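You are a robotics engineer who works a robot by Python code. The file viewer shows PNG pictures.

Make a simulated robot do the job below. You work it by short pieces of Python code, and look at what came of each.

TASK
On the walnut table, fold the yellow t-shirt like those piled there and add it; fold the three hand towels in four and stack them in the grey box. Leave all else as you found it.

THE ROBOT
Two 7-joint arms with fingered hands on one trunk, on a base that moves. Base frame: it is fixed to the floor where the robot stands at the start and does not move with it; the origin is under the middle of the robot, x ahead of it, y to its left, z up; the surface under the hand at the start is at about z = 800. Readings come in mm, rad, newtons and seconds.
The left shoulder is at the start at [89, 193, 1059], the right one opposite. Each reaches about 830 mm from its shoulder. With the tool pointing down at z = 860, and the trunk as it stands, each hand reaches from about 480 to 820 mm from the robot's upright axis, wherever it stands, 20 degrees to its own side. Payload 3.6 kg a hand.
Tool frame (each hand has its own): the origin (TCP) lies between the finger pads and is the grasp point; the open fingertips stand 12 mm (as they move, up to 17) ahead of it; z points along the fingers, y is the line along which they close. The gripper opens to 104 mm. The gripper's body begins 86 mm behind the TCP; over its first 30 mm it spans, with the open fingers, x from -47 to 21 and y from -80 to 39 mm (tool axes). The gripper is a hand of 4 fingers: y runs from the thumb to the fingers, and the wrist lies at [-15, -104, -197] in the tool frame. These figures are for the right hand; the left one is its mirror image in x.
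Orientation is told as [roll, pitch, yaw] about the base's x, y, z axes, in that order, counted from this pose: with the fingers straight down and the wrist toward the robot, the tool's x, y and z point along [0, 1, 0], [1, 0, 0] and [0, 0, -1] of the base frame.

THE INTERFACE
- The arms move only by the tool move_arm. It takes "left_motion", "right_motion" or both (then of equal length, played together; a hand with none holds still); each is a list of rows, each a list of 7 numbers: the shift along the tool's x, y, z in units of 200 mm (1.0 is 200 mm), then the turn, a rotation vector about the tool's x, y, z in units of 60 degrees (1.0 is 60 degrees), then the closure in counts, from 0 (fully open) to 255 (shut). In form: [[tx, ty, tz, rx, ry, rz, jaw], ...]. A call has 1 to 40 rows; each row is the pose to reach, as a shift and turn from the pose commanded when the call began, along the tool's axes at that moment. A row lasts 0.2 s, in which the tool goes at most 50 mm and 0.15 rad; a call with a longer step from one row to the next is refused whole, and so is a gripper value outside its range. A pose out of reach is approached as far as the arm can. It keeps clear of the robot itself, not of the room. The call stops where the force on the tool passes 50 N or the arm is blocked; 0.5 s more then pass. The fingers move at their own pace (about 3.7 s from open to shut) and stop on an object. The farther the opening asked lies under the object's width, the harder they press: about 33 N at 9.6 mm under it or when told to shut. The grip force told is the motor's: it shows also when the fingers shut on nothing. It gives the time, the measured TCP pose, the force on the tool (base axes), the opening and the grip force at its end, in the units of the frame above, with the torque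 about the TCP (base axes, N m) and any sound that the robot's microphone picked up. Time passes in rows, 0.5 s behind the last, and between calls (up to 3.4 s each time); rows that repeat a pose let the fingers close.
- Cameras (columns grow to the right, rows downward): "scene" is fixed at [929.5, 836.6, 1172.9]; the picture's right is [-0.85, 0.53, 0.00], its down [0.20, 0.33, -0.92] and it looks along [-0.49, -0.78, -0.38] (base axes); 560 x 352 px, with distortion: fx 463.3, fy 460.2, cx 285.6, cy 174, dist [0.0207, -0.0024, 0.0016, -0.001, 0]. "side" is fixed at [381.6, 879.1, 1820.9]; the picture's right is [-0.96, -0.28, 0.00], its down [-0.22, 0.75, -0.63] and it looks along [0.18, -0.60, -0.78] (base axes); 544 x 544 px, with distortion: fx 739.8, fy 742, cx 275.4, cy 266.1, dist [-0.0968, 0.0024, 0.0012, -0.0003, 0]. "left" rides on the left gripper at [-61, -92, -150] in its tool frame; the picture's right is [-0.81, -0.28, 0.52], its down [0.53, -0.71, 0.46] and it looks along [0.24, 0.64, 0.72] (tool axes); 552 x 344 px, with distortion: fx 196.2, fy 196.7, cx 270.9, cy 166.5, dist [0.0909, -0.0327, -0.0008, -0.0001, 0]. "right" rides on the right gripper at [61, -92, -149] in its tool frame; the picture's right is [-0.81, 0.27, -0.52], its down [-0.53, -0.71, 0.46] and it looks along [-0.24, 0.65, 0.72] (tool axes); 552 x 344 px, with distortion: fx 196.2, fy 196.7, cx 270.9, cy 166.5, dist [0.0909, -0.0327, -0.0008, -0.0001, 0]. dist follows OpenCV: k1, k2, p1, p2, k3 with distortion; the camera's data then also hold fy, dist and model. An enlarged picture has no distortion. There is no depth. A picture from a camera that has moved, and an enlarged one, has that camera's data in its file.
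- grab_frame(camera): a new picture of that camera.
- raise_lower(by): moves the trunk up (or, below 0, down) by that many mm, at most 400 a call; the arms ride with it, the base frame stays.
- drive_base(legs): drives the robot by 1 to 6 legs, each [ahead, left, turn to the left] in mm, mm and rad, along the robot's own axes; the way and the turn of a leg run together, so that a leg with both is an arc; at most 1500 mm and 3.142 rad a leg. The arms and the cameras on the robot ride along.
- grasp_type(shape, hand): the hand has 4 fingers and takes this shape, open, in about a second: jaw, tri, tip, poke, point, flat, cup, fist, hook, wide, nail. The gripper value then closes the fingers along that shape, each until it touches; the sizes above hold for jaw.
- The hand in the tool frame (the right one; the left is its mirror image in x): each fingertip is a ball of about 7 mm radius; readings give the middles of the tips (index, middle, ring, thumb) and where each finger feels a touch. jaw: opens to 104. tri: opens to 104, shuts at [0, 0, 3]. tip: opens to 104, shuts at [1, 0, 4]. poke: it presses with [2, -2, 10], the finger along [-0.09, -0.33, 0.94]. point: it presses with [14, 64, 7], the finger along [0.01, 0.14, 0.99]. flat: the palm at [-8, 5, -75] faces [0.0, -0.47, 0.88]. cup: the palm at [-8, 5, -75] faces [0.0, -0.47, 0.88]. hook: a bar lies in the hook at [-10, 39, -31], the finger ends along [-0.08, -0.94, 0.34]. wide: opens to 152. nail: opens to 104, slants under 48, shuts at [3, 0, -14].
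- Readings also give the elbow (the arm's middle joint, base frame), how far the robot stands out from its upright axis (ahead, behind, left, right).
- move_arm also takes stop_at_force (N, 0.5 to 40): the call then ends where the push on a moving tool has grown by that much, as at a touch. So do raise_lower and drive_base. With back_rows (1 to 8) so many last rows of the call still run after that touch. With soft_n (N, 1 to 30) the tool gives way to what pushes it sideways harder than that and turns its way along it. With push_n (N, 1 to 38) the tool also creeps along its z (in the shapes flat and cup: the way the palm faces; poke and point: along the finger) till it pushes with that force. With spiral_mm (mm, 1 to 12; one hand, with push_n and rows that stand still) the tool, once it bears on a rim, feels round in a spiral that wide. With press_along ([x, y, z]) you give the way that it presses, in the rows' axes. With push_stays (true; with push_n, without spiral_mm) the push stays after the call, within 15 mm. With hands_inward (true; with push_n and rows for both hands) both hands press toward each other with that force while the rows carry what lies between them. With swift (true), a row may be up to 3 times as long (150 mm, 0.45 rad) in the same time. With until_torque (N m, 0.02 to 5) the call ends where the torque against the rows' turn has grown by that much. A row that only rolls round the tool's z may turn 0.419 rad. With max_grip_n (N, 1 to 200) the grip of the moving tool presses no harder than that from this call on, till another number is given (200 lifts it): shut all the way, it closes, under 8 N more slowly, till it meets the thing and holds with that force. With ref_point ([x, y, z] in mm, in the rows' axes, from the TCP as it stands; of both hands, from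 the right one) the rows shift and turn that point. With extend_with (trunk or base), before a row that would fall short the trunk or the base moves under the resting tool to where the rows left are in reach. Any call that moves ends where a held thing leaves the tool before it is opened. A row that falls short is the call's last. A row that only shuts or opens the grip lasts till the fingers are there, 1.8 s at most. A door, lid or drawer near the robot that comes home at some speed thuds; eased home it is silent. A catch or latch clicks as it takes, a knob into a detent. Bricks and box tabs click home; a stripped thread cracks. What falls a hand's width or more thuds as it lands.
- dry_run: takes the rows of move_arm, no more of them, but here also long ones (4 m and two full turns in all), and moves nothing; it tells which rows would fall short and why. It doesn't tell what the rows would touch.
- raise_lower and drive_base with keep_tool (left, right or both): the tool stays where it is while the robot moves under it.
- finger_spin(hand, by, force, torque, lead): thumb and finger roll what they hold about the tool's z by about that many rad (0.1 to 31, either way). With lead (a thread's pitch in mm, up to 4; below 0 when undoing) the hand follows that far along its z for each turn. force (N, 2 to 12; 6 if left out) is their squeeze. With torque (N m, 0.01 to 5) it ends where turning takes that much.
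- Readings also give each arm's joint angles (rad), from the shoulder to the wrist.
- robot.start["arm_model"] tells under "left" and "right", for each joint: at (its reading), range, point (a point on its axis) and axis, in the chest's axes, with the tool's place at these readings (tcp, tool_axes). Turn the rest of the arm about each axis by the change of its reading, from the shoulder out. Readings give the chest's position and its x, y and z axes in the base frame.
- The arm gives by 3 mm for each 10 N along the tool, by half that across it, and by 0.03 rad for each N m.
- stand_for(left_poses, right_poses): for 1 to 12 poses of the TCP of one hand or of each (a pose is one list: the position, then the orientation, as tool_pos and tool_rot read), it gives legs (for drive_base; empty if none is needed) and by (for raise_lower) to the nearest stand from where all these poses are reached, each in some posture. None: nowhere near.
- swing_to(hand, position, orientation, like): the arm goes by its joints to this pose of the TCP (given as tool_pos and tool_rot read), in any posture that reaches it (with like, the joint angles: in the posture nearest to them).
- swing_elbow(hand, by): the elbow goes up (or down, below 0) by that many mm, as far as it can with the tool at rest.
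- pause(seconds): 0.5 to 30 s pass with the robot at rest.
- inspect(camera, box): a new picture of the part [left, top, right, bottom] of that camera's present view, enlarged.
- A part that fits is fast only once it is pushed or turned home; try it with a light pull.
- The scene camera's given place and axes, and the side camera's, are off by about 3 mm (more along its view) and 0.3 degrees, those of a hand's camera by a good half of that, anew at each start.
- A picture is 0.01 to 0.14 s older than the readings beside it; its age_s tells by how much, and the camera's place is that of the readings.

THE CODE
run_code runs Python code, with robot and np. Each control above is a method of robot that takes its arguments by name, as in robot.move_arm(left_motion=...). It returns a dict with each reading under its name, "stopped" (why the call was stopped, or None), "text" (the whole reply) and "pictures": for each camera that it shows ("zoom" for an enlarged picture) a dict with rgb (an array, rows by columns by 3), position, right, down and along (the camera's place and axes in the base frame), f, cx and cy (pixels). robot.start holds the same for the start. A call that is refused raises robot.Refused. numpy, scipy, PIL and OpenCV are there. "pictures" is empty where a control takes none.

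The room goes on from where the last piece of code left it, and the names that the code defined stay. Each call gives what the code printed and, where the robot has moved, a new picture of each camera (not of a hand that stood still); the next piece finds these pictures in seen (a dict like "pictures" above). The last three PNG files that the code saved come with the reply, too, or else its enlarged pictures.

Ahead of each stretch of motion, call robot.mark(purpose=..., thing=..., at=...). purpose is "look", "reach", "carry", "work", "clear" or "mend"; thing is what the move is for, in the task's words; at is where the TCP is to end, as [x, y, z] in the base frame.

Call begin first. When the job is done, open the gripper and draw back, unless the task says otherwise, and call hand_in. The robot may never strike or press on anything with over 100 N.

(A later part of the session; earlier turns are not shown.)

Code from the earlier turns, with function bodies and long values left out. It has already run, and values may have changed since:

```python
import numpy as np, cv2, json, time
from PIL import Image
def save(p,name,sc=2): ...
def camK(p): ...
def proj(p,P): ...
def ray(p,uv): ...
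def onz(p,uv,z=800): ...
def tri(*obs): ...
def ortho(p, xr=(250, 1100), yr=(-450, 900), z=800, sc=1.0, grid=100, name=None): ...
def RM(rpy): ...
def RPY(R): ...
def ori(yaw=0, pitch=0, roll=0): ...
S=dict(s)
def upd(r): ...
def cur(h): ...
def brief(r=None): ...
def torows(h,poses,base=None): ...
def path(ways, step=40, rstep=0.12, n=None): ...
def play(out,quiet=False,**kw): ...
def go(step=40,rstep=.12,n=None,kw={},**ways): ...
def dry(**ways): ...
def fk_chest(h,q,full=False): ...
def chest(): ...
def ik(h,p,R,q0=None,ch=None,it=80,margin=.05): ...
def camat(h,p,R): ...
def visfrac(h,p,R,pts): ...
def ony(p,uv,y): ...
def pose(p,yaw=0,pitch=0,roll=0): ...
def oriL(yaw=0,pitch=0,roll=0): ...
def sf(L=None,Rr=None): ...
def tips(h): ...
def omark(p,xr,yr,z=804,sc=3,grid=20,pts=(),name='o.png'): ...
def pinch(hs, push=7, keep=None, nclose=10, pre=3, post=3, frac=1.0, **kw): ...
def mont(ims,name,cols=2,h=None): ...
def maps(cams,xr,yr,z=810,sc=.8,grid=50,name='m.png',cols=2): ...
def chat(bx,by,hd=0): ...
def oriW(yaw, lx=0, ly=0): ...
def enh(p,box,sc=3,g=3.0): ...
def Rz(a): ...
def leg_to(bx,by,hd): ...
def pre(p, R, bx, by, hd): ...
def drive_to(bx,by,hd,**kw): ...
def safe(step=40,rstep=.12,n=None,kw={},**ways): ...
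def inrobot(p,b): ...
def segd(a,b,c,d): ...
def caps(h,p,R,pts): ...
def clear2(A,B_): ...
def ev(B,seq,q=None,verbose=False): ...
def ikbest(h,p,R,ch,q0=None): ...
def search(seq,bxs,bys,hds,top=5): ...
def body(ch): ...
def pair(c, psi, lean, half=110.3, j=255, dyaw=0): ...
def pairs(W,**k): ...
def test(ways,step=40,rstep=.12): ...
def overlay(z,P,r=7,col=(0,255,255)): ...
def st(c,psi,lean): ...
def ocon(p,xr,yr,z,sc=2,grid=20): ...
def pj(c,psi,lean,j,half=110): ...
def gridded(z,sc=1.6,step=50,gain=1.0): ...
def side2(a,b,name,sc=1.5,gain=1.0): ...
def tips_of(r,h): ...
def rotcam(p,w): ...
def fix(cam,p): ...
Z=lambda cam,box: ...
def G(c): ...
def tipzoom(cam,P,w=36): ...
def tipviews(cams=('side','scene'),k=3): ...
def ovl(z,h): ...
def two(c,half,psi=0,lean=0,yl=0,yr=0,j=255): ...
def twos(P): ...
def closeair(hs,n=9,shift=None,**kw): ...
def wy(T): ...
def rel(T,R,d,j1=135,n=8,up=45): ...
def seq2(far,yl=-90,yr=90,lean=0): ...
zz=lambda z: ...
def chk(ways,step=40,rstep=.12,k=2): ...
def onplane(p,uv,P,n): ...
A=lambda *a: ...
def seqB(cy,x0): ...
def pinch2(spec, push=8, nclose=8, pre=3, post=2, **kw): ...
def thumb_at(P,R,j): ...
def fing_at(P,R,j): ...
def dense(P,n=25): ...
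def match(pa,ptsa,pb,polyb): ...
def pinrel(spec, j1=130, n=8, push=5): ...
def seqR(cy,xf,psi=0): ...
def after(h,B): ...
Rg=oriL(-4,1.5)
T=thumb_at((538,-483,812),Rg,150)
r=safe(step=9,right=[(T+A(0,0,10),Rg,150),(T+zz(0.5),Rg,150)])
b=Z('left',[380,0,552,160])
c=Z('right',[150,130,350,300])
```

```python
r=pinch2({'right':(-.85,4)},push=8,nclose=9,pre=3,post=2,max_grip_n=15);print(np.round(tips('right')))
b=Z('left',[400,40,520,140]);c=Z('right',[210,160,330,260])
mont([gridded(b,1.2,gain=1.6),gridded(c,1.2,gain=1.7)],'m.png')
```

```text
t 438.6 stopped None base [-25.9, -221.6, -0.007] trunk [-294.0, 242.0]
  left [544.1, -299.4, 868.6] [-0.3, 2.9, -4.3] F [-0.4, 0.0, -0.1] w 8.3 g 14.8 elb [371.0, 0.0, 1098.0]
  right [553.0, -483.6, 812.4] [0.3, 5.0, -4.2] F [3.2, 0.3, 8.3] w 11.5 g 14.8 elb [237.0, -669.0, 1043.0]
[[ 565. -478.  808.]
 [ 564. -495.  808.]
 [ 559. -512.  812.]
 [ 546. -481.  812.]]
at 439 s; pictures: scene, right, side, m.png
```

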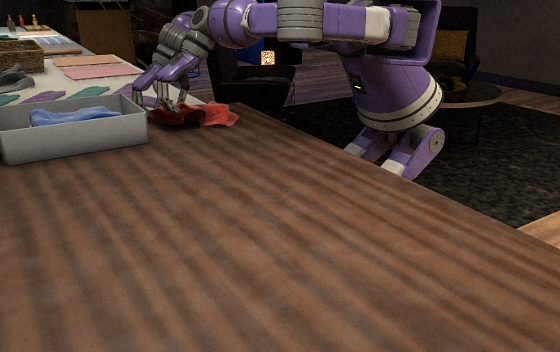

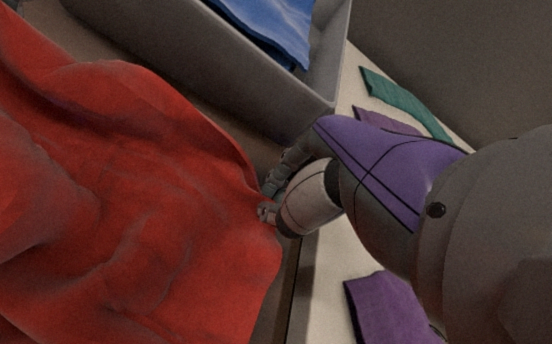

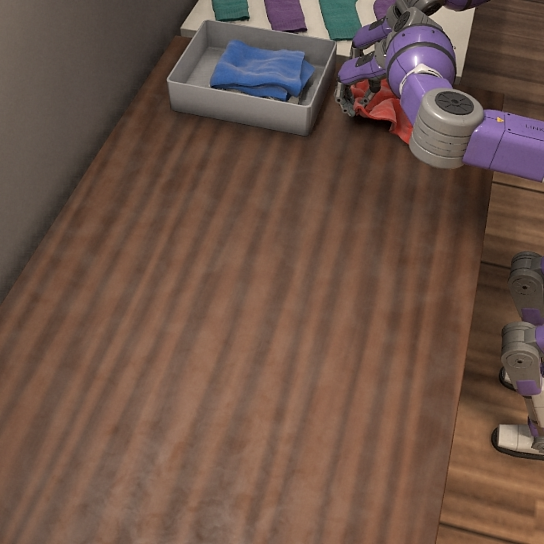

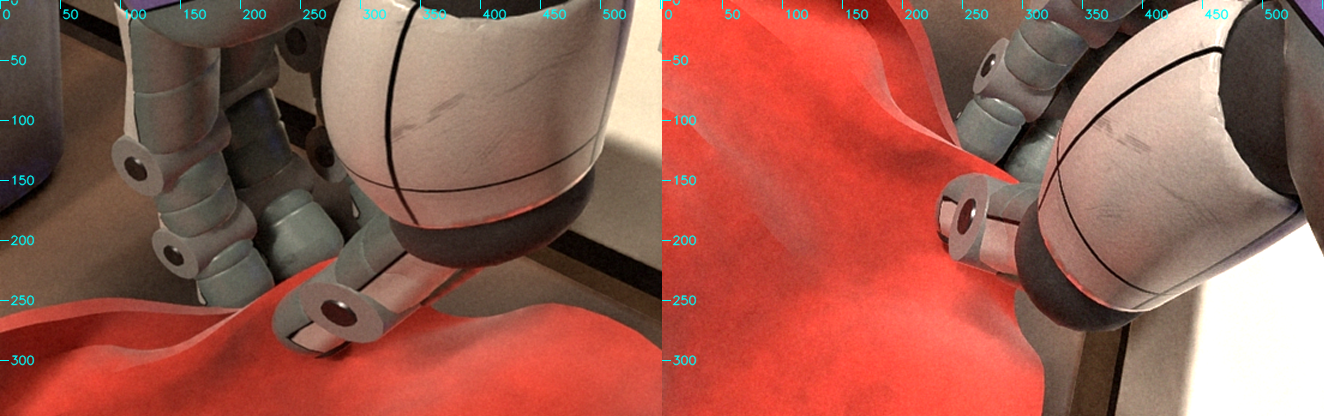

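```python
robot.mark(purpose='work',thing='red hand towel',at=[575,-118,1235])
P=[((550,-385,900),97,3),((555,-345,1000),100,0),((565,-280,1130),102,-10),((575,-222,1235),103,-18)]
ways=dict(left=[(A(*c)+A(0,h,0),oriL(-3,pt),255) for c,h,pt in P],right=[(A(*c)-A(0,h,0),oriL(0,pt),255) for c,h,pt in P])
print(chk(ways,30))
r=safe(step=30,**ways);brief()
a=Z('scene',[100,0,320,170]);d=Z('side',[230,0,470,220]);b=G('left');c=G('right')
mont([gridded(a,1.3,gain=1.6),gridded(d,1.1,gain=1.4)],'m.png')
```

```text
(18, (1, 17, 977), 'every row is in reach\nleft fingertips at the last pose, as now bent (base frame): [[588.0, -125.0, 1235.0], [587.0, -109.0, 1234.0], [583.0, -92.0, 1237.0], [571.0, -122.0, 1232.0]]\nright fingertips at the last pose, as now bent (base frame): [[590.0, -319.0, 1231.0], [590.0, -336.0, 1230.0], [585.0, -353.0, 1232.0], [572.0, -323.0, 1227.0]]')
t 442.7 stopped None base [-25.9, -221.6, -0.007] trunk [-294.0, 242.0]
  left [576.5, -119.5, 1234.5] [0.2, -17.5, -3.1] F [-0.3, -0.6, 0.1] w 8.1 g 15.0 elb [299.0, 105.0, 1221.0]
  right [576.9, -324.6, 1230.2] [-0.3, -17.4, 0.2] F [0.5, 0.0, -0.1] w 8.3 g 14.9 elb [296.0, -543.0, 1222.0]
at 444 s; pictures: scene, right, left, side, m.png
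```

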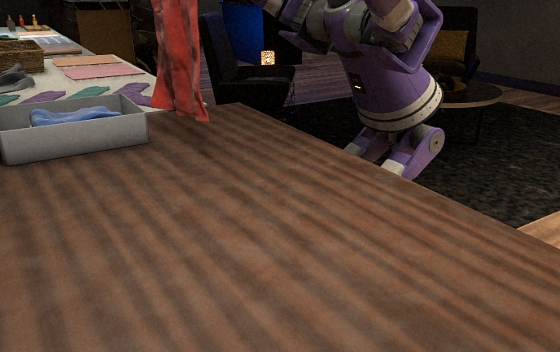

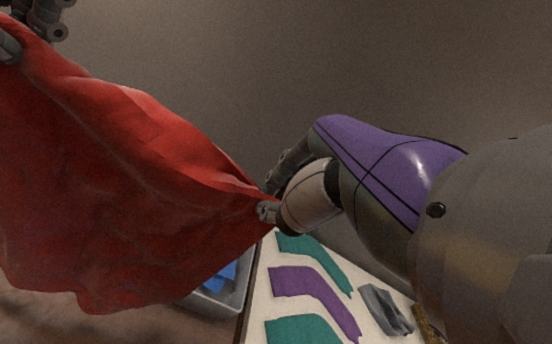

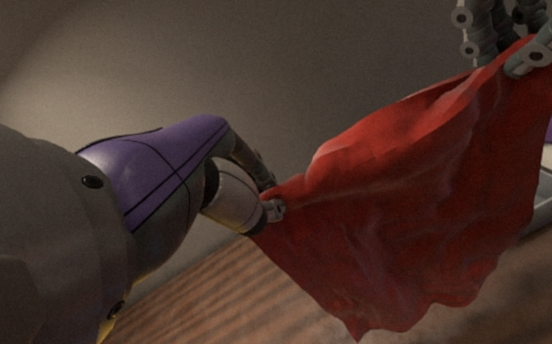

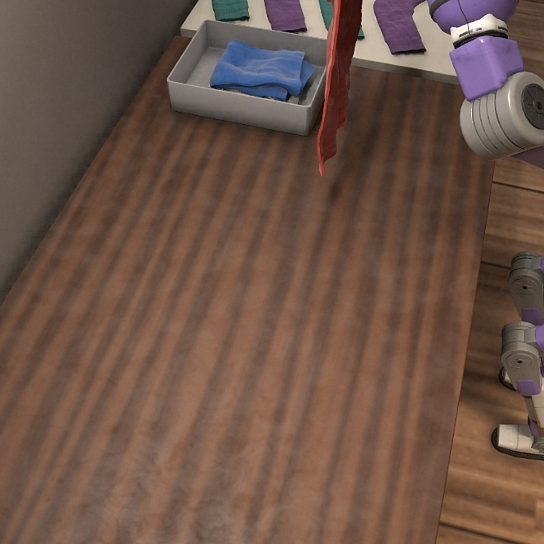

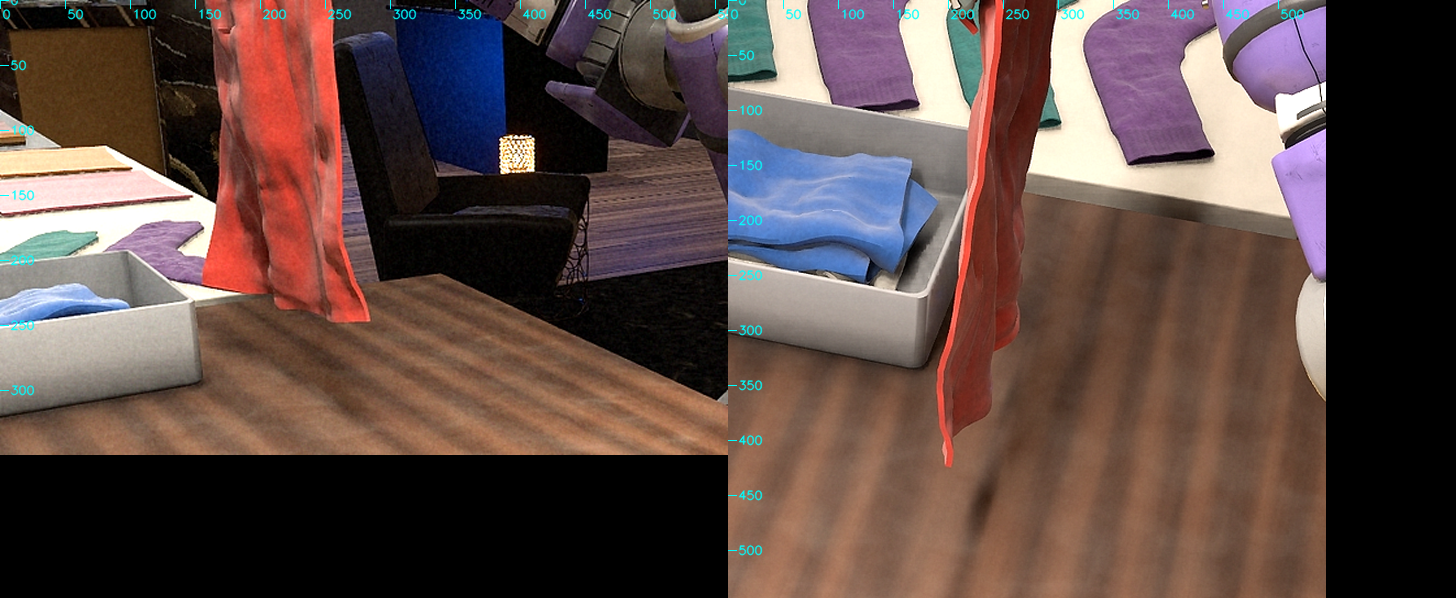

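```python
import inspect as _i
print(brief())
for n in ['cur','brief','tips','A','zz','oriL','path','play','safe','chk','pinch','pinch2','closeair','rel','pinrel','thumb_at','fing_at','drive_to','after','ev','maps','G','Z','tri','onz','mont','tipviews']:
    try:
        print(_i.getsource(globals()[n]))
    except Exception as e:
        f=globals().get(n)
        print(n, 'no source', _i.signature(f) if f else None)
```

```text
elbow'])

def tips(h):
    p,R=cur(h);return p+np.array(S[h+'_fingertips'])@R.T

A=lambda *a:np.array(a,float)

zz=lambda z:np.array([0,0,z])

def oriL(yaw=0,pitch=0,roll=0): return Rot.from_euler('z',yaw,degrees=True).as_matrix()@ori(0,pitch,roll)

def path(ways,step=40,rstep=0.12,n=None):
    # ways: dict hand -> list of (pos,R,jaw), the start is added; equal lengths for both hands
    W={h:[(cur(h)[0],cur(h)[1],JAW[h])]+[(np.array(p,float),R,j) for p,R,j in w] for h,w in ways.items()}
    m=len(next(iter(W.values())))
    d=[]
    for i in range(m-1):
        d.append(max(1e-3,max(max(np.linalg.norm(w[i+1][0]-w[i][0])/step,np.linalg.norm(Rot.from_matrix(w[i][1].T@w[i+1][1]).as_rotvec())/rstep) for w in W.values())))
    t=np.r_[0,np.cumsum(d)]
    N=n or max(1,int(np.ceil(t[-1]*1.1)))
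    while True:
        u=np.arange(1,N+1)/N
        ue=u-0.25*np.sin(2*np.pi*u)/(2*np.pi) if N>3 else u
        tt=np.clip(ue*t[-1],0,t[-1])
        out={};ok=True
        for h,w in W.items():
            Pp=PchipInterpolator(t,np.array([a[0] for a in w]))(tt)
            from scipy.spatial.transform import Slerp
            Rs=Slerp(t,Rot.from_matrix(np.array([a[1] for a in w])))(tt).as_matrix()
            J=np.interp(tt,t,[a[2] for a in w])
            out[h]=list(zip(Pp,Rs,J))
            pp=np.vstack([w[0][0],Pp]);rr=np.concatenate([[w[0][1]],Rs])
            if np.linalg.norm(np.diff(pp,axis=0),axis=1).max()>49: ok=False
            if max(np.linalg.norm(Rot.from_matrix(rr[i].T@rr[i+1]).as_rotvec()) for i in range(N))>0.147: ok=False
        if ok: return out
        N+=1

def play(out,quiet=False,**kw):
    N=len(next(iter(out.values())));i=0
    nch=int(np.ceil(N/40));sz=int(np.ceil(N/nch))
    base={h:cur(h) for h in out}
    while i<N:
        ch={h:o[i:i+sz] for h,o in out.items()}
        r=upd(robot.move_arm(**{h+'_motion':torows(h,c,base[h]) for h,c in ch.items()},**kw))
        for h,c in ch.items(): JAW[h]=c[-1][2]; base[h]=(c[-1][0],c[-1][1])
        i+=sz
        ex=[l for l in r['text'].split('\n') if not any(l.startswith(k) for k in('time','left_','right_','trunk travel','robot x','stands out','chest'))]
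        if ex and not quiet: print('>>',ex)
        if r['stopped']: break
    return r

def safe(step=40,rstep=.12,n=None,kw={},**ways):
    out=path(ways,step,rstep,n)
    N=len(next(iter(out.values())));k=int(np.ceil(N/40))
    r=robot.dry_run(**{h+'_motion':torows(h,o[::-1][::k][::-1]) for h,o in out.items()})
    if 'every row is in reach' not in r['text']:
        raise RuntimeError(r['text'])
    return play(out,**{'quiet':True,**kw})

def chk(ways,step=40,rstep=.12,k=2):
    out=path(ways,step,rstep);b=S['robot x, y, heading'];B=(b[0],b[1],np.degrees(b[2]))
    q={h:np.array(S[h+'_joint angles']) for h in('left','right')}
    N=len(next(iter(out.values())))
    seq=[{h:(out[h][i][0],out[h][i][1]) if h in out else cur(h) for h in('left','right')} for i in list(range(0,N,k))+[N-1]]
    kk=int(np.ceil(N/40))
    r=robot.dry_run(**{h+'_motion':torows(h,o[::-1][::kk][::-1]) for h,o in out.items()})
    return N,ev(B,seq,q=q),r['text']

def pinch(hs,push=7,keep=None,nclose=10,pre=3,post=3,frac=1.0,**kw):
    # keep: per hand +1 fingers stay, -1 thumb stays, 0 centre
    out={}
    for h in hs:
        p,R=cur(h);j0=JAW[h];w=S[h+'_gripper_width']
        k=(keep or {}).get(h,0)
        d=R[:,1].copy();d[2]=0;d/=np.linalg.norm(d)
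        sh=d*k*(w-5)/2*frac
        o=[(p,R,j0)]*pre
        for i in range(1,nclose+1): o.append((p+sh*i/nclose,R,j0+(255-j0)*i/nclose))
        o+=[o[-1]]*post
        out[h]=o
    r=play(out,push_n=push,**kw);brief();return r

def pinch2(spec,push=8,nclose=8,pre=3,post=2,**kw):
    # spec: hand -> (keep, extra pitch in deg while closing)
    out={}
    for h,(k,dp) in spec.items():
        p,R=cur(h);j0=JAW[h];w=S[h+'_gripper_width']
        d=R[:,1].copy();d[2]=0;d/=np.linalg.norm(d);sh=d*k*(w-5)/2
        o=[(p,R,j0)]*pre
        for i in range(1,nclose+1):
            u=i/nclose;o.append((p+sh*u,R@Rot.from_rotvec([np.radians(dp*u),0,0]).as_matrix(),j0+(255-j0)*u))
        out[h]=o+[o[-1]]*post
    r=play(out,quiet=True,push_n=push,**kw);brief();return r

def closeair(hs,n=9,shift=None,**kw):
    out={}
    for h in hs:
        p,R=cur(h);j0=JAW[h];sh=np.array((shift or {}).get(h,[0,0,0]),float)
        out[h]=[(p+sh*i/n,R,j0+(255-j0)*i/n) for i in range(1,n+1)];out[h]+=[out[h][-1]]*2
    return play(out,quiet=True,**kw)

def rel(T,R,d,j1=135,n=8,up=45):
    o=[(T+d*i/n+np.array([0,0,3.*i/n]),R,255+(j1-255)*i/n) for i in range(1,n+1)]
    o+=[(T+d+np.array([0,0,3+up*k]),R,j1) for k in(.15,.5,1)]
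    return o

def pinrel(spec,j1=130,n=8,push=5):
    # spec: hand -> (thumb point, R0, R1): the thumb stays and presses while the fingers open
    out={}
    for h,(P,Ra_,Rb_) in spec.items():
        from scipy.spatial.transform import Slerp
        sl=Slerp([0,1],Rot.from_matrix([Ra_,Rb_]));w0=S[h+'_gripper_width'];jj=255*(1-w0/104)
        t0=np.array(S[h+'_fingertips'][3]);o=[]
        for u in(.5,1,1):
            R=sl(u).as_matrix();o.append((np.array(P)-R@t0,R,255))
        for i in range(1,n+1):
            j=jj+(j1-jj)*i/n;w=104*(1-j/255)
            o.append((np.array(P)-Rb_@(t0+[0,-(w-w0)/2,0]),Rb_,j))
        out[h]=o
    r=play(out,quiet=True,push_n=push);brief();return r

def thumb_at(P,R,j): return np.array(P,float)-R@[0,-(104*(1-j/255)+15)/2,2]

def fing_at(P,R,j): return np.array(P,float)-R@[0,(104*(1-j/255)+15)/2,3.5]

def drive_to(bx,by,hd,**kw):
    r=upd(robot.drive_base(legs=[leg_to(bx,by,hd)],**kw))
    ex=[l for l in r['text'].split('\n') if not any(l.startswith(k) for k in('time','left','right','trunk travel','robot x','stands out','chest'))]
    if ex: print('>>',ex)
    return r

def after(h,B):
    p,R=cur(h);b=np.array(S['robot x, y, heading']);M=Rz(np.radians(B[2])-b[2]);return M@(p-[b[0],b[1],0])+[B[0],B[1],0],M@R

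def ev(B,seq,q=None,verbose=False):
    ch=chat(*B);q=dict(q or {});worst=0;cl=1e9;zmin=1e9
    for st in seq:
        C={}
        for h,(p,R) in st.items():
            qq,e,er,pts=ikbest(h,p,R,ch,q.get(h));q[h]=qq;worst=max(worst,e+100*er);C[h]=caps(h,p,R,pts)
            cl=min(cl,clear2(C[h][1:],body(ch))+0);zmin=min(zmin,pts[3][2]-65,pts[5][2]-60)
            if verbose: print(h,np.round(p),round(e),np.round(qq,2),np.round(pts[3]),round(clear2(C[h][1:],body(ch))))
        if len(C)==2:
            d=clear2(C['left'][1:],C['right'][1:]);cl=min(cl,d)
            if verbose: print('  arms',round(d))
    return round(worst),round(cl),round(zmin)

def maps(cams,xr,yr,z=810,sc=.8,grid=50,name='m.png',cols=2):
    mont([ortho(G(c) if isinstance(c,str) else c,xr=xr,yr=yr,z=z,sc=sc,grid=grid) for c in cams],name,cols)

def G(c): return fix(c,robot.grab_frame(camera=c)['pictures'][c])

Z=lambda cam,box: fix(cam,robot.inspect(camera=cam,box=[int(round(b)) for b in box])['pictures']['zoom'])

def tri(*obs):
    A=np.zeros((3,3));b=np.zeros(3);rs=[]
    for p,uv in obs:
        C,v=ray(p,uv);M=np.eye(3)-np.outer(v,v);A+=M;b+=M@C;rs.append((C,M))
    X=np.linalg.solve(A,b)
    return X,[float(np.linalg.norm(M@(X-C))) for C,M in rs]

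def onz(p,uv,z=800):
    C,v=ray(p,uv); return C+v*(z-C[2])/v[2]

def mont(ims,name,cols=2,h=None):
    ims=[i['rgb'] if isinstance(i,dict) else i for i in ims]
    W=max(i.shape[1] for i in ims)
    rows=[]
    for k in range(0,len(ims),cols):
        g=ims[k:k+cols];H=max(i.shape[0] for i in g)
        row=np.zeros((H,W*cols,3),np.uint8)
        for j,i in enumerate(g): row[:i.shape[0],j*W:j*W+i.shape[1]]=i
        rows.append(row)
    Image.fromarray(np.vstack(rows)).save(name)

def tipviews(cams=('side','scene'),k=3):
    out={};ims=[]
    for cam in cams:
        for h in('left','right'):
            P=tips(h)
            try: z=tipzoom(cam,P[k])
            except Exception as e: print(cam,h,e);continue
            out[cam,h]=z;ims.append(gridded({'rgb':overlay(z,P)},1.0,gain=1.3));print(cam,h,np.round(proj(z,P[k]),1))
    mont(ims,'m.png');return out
at 444 s; pictures: none, as the robot has not moved
```

```python
brief()
print(S['text'] if 'text' in S else S.keys())
mont([G('side'),G('scene'),G('left'),G('right')],'m.png')
```

```text
t 442.7 stopped None base [-25.9, -221.6, -0.007] trunk [-294.0, 242.0]
  left [576.5, -119.5, 1234.5] [0.2, -17.5, -3.1] F [-0.3, -0.6, 0.1] w 8.1 g 15.0 elb [299.0, 105.0, 1221.0]
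  right [576.9, -324.6, 1230.2] [-0.3, -17.4, 0.2] F [0.5, 0.0, -0.1] w 8.3 g 14.9 elb [296.0, -543.0, 1222.0]
time: 442.7
left_tool_pos: [576.5, -119.5, 1234.5]
left_tool_rot: [0.003, -0.306, -0.054]
left_wrist_force: [-0.3, -0.6, 0.1]
left_wrist_torque: [0.03, 0.04, 0.06]
left_gripper_width: 8.1
left_gripper_force: 15.0
left_shape: jaw
left_fingertips: [[-4.9, 12.3, 4.1], [11.0, 11.2, 4.4], [28.2, 6.7, -0.6], [-3.1, -3.7, 1.0]]
left_joint angles: [2.721, 0.529, -1.274, 1.447, 1.241, -1.58, 0.829]
left_elbow: [299.0, 105.0, 1221.0]
right_tool_pos: [576.9, -324.6, 1230.2]
right_tool_rot: [-0.005, -0.304, 0.004]
right_wrist_force: [0.5, 0.0, -0.1]
right_wrist_torque: [0.0, 0.1, 0.03]
right_gripper_width: 8.3
right_gripper_force: 14.9
right_shape: jaw
right_fingertips: [[5.9, 12.2, 4.6], [-10.9, 12.4, 3.7], [-27.9, 6.4, 0.4], [1.7, -6.0, 1.7]]
right_joint angles: [2.726, 0.515, -1.295, 1.449, 1.223, -1.595, 0.873]
right_elbow: [296.0, -543.0, 1222.0]
left joints allow a turn about the tool's z of: [1.571, -1.222]
right joints allow a turn about the tool's z of: [1.222, -1.571]
trunk travel left (down, up): [-294.0, 242.0]
robot x, y, heading: [-25.9, -221.6, -0.007]
stands out: [650.0, 280.0, 400.0, 400.0]
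chest position: [43.1, -220.0, 1076.9]
chest axes: [[0.8239, -0.0046, -0.5667], [0.0056, 1.0, 0.0001], [0.5667, -0.0032, 0.8239]]
stops so far: 1
at 448 s; pictures: m.png
```

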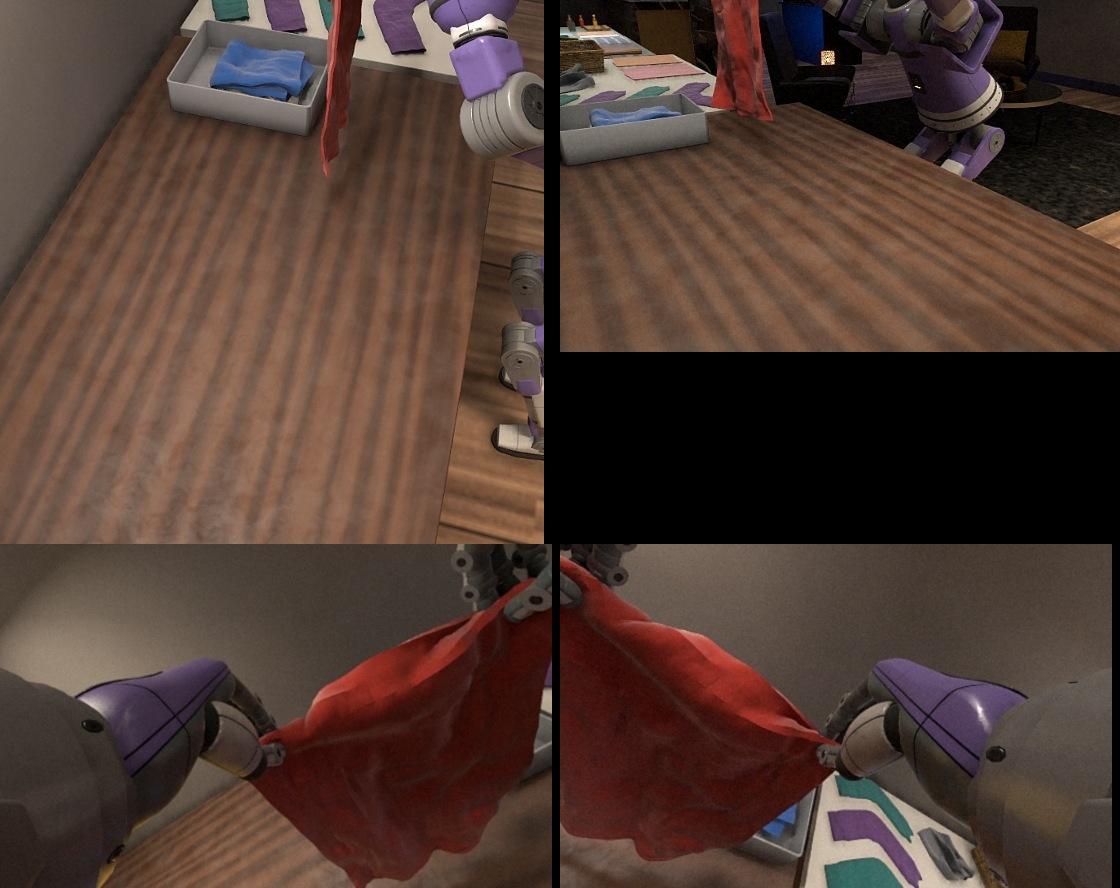

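```python
B=(-15,-65,0)
pl,Rl=after('left',B);pr,Rr_=after('right',B);print(pl,pr)
yl,yr=pl[1]+2,pr[1]-2
q={h:np.array(S[h+'_joint angles']) for h in('left','right')}
seq=[]
for x,z,p in[(640,1225,-18),(690,1200,-18),(695,1175,-18),(600,1080,-14),(505,985,-10),(580,920,-5),(665,820,0)]:
    seq.append({'left':(A(x,yl,z),oriL(0,p)),'right':(A(x,yr,z),oriL(0,p))})
print(ev(B,seq,q=q,verbose=True))
```

```text
[ 586.6705471    41.31426412 1234.5       ] [ 588.50622557 -163.77791097 1230.2       ]
left [ 640.   43. 1225.] 0 [ 2.68  0.44 -1.32  1.25  1.17 -1.49  0.77] [ 323.  238. 1216.] 122
right [ 640. -166. 1225.] 0 [ 2.69  0.44 -1.32  1.25  1.17 -1.49  0.78] [ 324. -362. 1217.] 121
  arms 31
left [ 690.   43. 1200.] 0 [ 2.62  0.36 -1.34  1.06  1.14 -1.37  0.68] [ 339.  214. 1203.] 138
right [ 690. -166. 1200.] 0 [ 2.63  0.36 -1.35  1.06  1.14 -1.37  0.69] [ 339. -338. 1204.] 137
  arms 31
left [ 695.   43. 1175.] 0 [ 2.58  0.39 -1.36  1.12  1.11 -1.34  0.72] [ 342.  223. 1190.] 148
right [ 695. -166. 1175.] 0 [ 2.58  0.39 -1.36  1.12  1.12 -1.34  0.73] [ 343. -347. 1191.] 147
  arms 31
left [ 600.   43. 1080.] 0 [ 2.48  0.66 -1.38  1.76  1.09 -1.48  1.08] [ 321.  298. 1149.] 117
right [ 600. -166. 1080.] 0 [ 2.48  0.65 -1.39  1.76  1.09 -1.48  1.09] [ 322. -422. 1151.] 116
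  arms 31
left [505.  43. 985.] 0 [ 2.36  0.81 -1.43  2.22  1.03 -1.56  1.38] [ 301.  336. 1114.] 84
right [ 505. -166.  985.] 0 [ 2.37  0.8  -1.44  2.22  1.03 -1.57  1.39] [ 303. -459. 1116.] 83
  arms 31
left [580.  43. 920.] 0 [ 2.24  0.72 -1.51  1.9   0.96 -1.38  1.23] [ 324.  313. 1083.] 180
right [ 580. -166.  920.] 0 [ 2.24  0.71 -1.52  1.9   0.96 -1.38  1.24] [ 326. -437. 1084.] 179
  arms 31
left [665.  43. 820.] 0 [ 2.08  0.52 -1.58  1.39  0.96 -1.12  1.02] [ 354.  260. 1039.] 259
right [ 665. -166.  820.] 0 [ 2.09  0.52 -1.59  1.39  0.96 -1.12  1.03] [ 355. -384. 1040.] 259
  arms 31
(0, 31, 957)
at 448 s; pictures: none, as the robot has not moved
```

```python
robot.mark(purpose='carry',thing='red hand towel',at=[497,-60,982])
r=drive_to(-5,-65,0);brief()
yl,yr=cur('left')[0][1]+1.5,cur('right')[0][1]-1.5
W={'left':[],'right':[]}
for x,z,p in[(670,1226,-18),(708,1203,-18),(692,1178,-18),(600,1085,-15),(497,982,-10)]:
    W['left'].append((A(x,yl,z),oriL(0,p),255));W['right'].append((A(x,yr,z),oriL(0,p),255))
print(chk(W,step=22))
r=safe(step=22,**W);brief()
maps(['side','scene'],(400,800),(-280,150),z=805,sc=1.4)
```

```text
>> ['stops so far: 1']
t 450.3 stopped None base [-1.9, -59.5, -0.004] trunk [-295.0, 241.0]
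  left [597.2, 43.8, 1234.7] [0.0, -18.0, -2.7] F [-0.1, -0.6, -0.3] w 8.1 g 14.6 elb [318.0, 268.0, 1220.0]
  right [599.1, -162.3, 1230.1] [-0.3, -17.4, 0.5] F [0.4, 0.2, -0.2] w 8.3 g 15.4 elb [320.0, -383.0, 1222.0]
(22, (0, 31, 1050), 'every row is in reach\nleft fingertips at the last pose, as now bent (base frame): [[509.0, 40.0, 980.0], [508.0, 56.0, 980.0], [502.0, 73.0, 983.0], [493.0, 42.0, 980.0]]\nright fingertips at the last pose, as now bent (base frame): [[510.0, -158.0, 980.0], [510.0, -175.0, 980.0], [503.0, -192.0, 983.0], [491.0, -162.0, 980.0]]')
t 456.4 stopped None base [-1.9, -59.2, -0.004] trunk [-295.0, 241.0]
  left [496.5, 45.0, 982.1] [0.2, -10.0, -0.1] F [-0.3, -0.6, 0.0] w 8.1 g 15.0 elb [310.0, 341.0, 1115.0]
  right [497.3, -163.9, 982.1] [0.0, -10.0, 0.1] F [0.5, 0.1, 0.1] w 7.6 g 15.0 elb [311.0, -461.0, 1113.0]
at 457 s; pictures: scene, right, left, side, m.png
```

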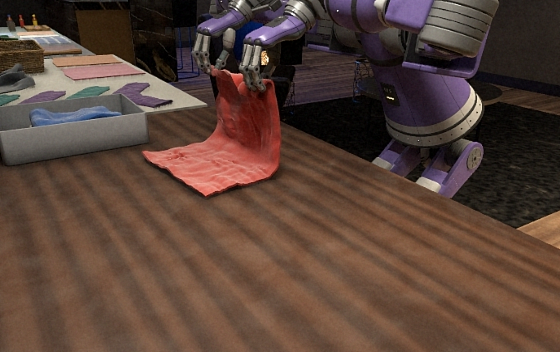

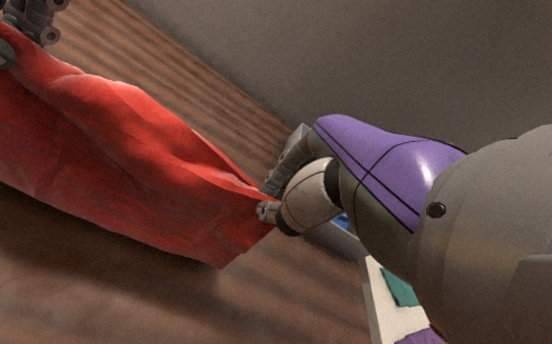

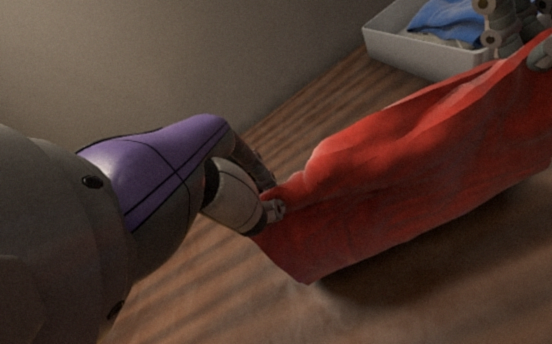

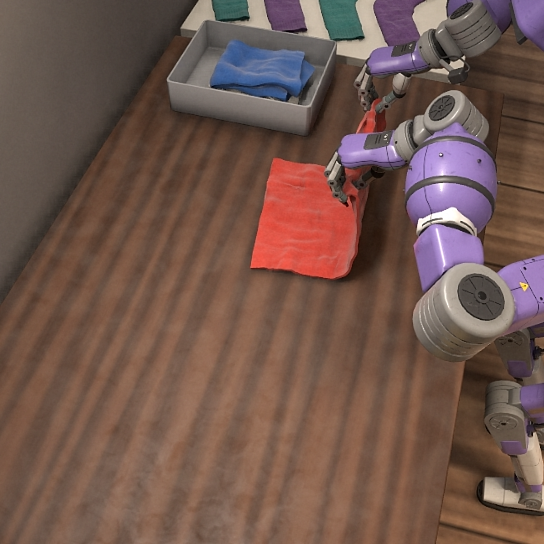

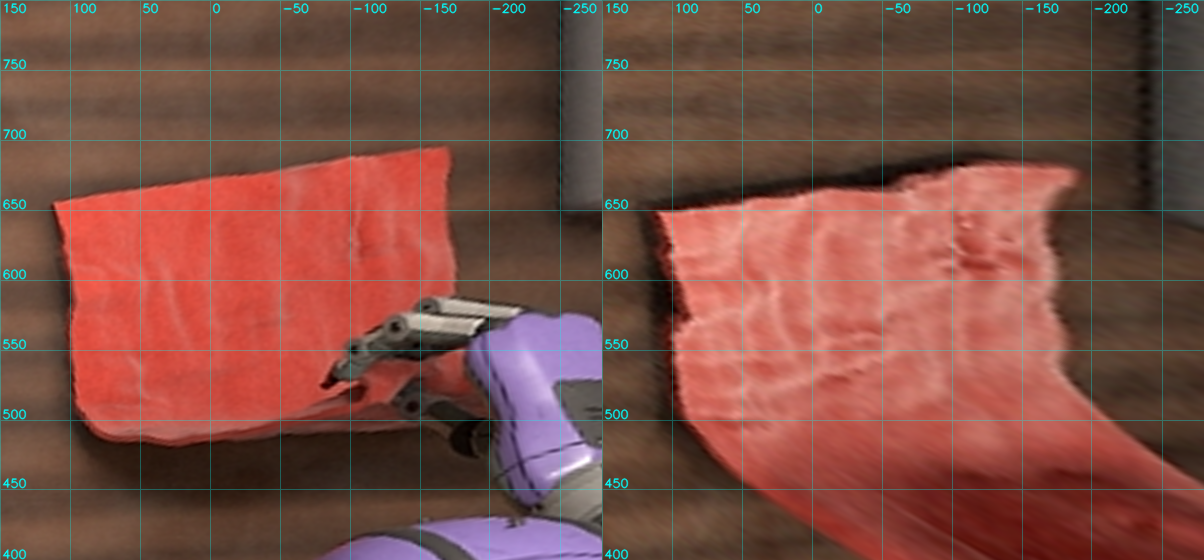

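```python
zs=Z('side',[235,80,415,290]);zc=Z('scene',[130,40,300,210])
side2(zs,zc,'a.png',sc=1.6,gain=1.15)
print(zs['rgb'].shape,zc['rgb'].shape)
zs2=Z('side',[320,80,420,220]);zc2=Z('scene',[195,45,290,125])
side2(zs2,zc2,'b.png',sc=1.5,gain=1.3)
print(zs2['rgb'].shape,zc2['rgb'].shape)
for h in('left','right'): print(h,np.round(proj(zs2,cur(h)[0])),np.round(proj(zc2,cur(h)[0])))
```

```text
(544, 544, 3) (350, 560, 3)
(544, 544, 3) (350, 560, 3)
left [209. 421.] [352. 173.]
right [306. 107.] [160. 101.]
at 457 s; pictures: a.png, b.png
```

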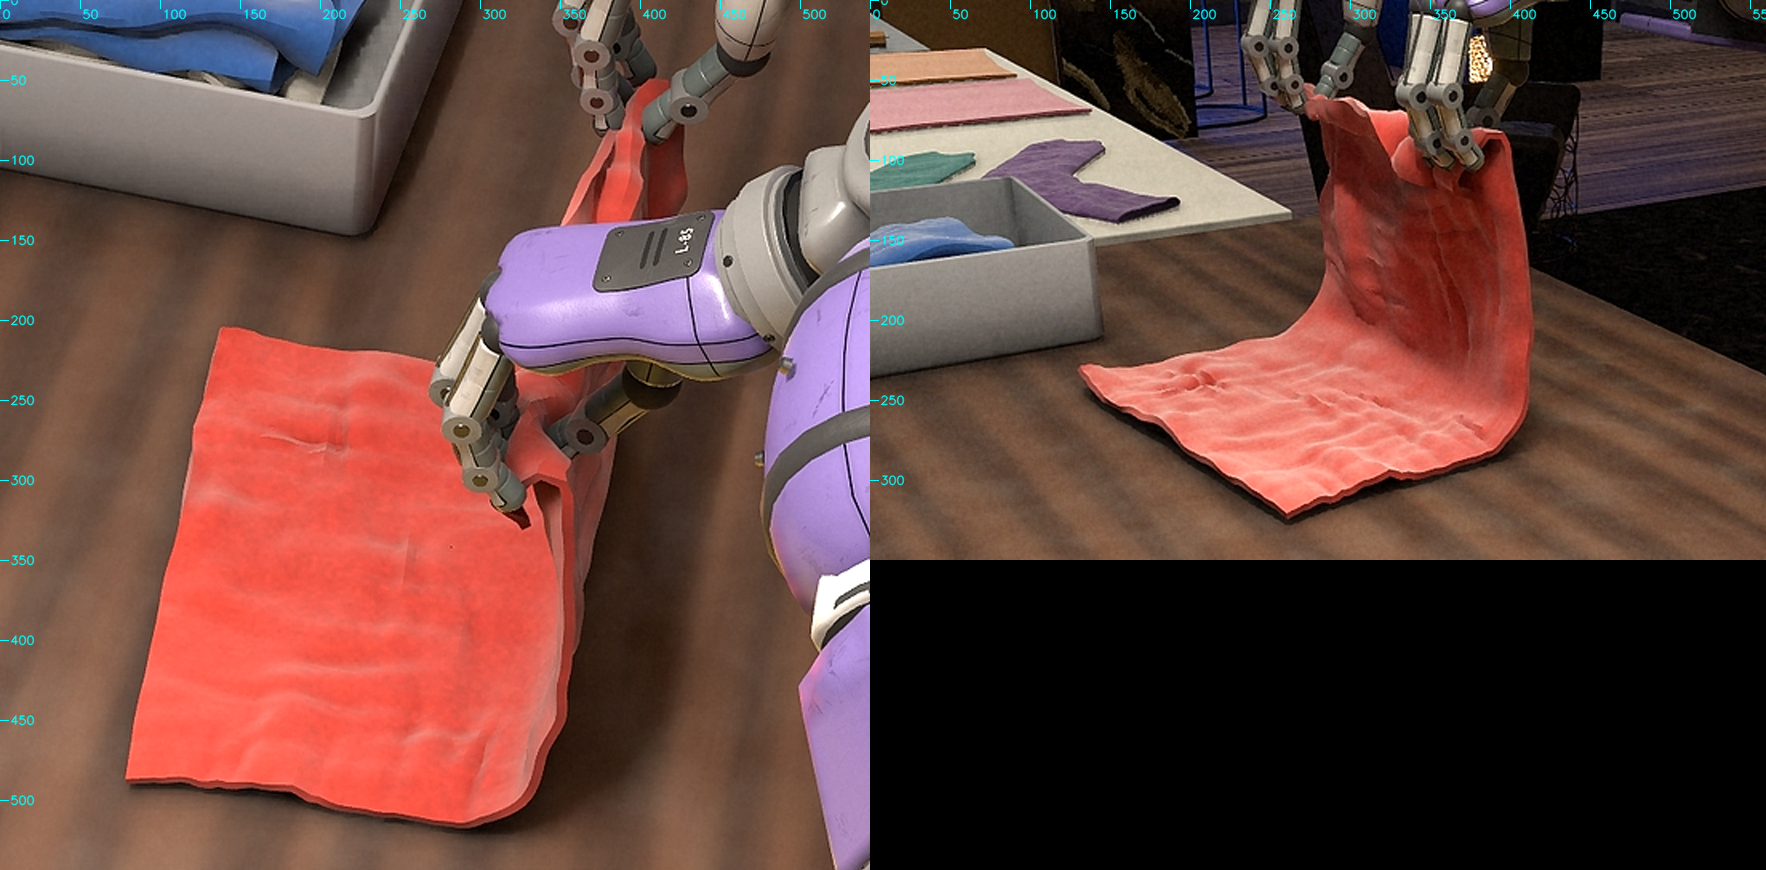

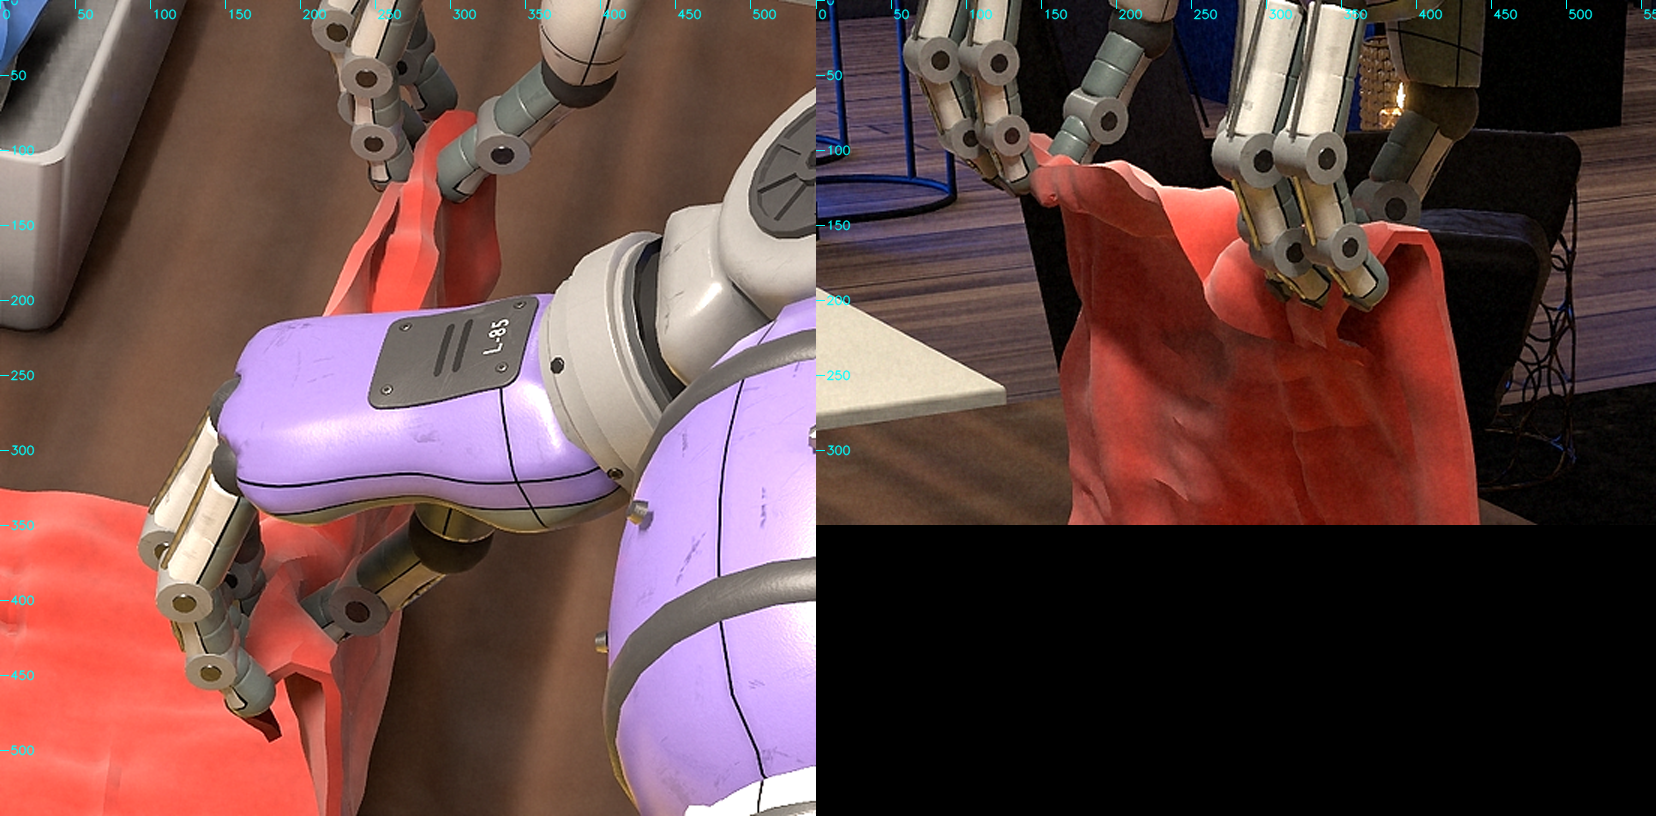

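```python
print('farL',tri((zs,(78,487)),(zc,(261,321))))
print('farR',tri((zs,(137,204)),(zc,(131,229))))
E=match(zs,[(78,487),(180,492),(220,504),(285,514),(322,500),(345,460),(353,400),(357,350),(355,303),(337,296)],zc,[(261,321),(325,293),(345,294),(385,281),(407,258),(413,200),(408,150),(397,84),(383,81)])
E=np.array(E);print('len',np.linalg.norm(np.diff(E,axis=0),axis=1).sum())
print('lipL',tri((zs2,(186,492)),(zc2,(350,230))))
print('archL',tri((zs2,(195,442)),(zc2,(393,152))))
zl=Z('left',[200,130,400,300]);zr=Z('right',[150,130,350,300])
side2(zl,zr,'a.png',sc=1.5,gain=1.6)
```

```text
farL (array([651.46916751, 117.32399051, 809.03625222]), [1.8994561526011828, 1.8994561526012572])
farR (array([ 688.52251603, -152.62210683,  818.24554112]), [2.3025800537062877, 2.3025800537062664])
(78, 487) [ 597.  275. 1020.] 0.5 [402. 112.]
(180, 492) [585. 102. 811.] 0.0 [320. 295.]
(220, 504) [557. 100. 805.] 0.1 [345. 294.]
(285, 514) [512. 101. 811.] 0.1 [387. 279.]
(322, 500) [491.  76. 804.] 0.0 [392. 273.]
(345, 460) [478.  91. 868.] 0.0 [412. 214.]
(353, 400) [478.  87. 924.] 0.4 [409. 158.]
(357, 350) [ 517. -224.  634.] 0.2 [261. 321.]
(355, 303) [485.  73. 994.] 0.3 [395.  84.]
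(337, 296) [497.  73. 997.] 0.2 [384.  81.]
len 1405.9367729364901
lipL (array([502.66206418,  59.90334231, 957.49276216]), [3.87670701573857, 3.8767070157386487])
archL (array([495.36098577,  76.4939089 , 997.99969522]), [2.166408531747249, 2.166408531747351])
at 457 s; pictures: a.png
```

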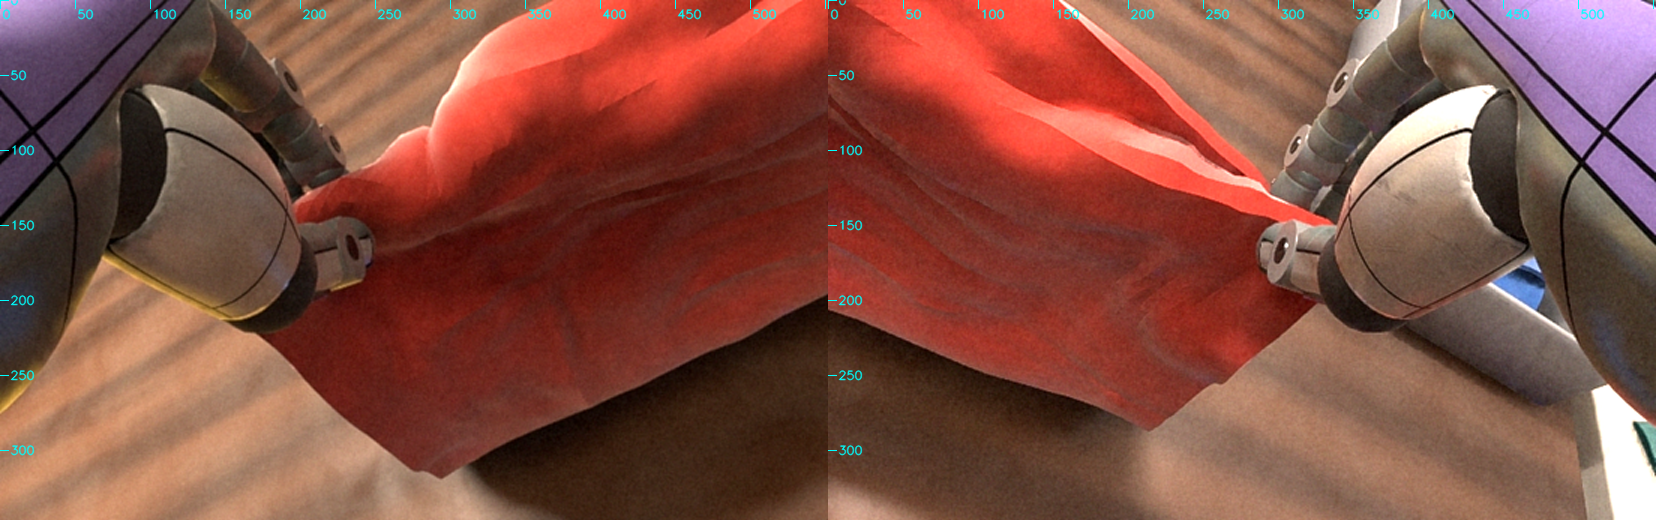

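```python
tv=tipviews()
W={'left':[(A(476,53,947),oriL(6,-10),255),(A(520,64,905),oriL(11,-13),255),(A(580,78,868),oriL(14,-17),255),(A(597,82,845),oriL(14,-18),255),(A(594,81,823),oriL(14,-18),255)],
   'right':[(A(502,-155,964),oriL(6,-10),255),(A(565,-141,920),oriL(11,-13),255),(A(632,-125,872),oriL(14,-17),255),(A(650,-122,845),oriL(14,-18),255),(A(649,-123,823),oriL(14,-18),255)]}
print([round(np.linalg.norm(a[0]-b[0])) for a,b in zip(W['left'],W['right'])])
print(chk(W,step=18,k=1))
```

```text
side left [270.9 274.4]
side right [270.9 274.3]
scene left [281.2 174.1]
scene right [279.6 175.6]
[210, 210, 210, 211, 211]
(16, (1, 31, 918), 'every row is in reach\nleft fingertips at the last pose, as now bent (base frame): [[607.0, 79.0, 822.0], [602.0, 94.0, 822.0], [593.0, 109.0, 824.0], [590.0, 76.0, 820.0]]\nright fingertips at the last pose, as now bent (base frame): [[659.0, -114.0, 822.0], [664.0, -131.0, 823.0], [661.0, -149.0, 824.0], [643.0, -122.0, 820.0]]')
at 457 s; pictures: scene, side, m.png
```

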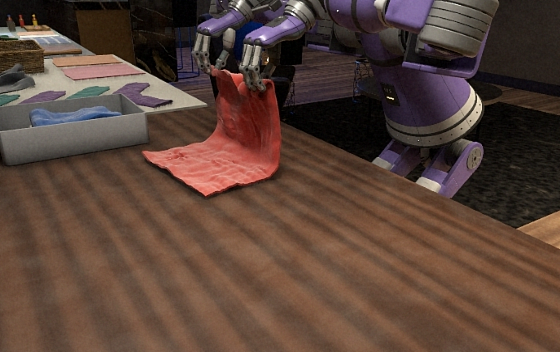

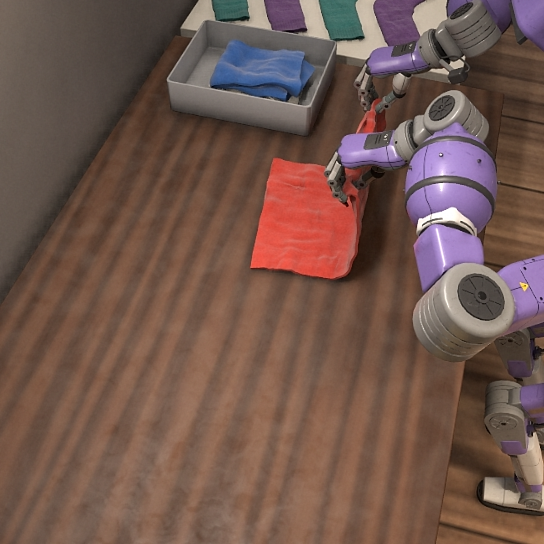

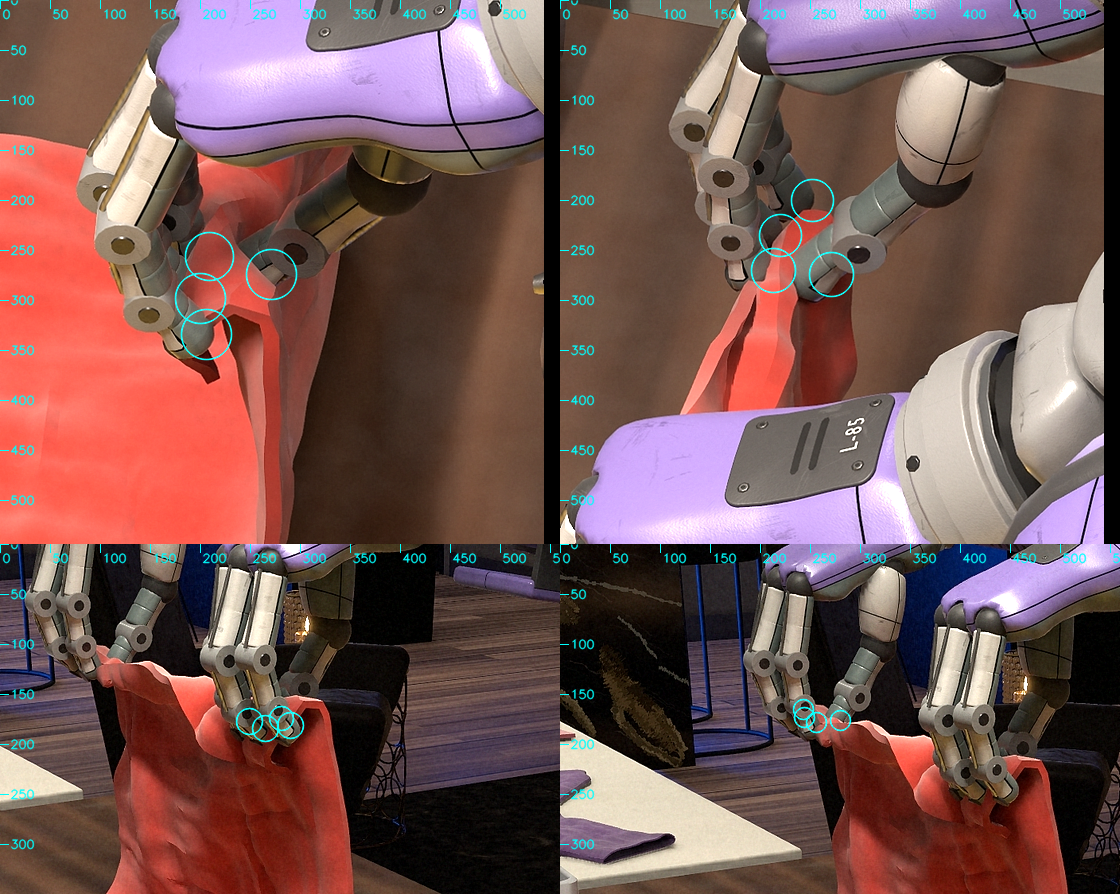

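```python
W={'left':[(A(476,53,947),oriL(6,-10),255),(A(520,63,905),oriL(11,-13),255),(A(581,75,868),oriL(14,-17),255),(A(599,79,845),oriL(14,-18),255),(A(596,78,824),oriL(14,-18),255)],
   'right':[(A(502,-155,964),oriL(6,-10),255),(A(565,-142,920),oriL(11,-13),255),(A(633,-128,872),oriL(14,-17),255),(A(652,-125,845),oriL(14,-18),255),(A(651,-126,824),oriL(14,-18),255)]}
robot.mark(purpose='work',thing='red hand towel',at=[623,-24,824])
r=safe(step=16,**W);brief()
zs=Z('side',[235,110,415,290]);zc=Z('scene',[130,90,310,210])
side2(zs,zc,'a.png',sc=1.6,gain=1.15)
maps(['side','scene'],(400,800),(-280,150),z=812,sc=1.4)
```

```text
t 460.8 stopped None base [-1.9, -59.2, -0.004] trunk [-295.0, 241.0]
  left [595.7, 76.7, 824.7] [0.0, -18.0, 14.1] F [0.1, -0.1, 1.9] w 8.3 g 15.0 elb [332.0, 317.0, 1031.0]
  right [650.7, -125.9, 824.2] [0.0, -17.9, 13.9] F [0.2, 0.1, 0.6] w 7.6 g 15.3 elb [342.0, -419.0, 1015.0]
at 461 s; pictures: scene, right, left, side, a.png, m.png
```

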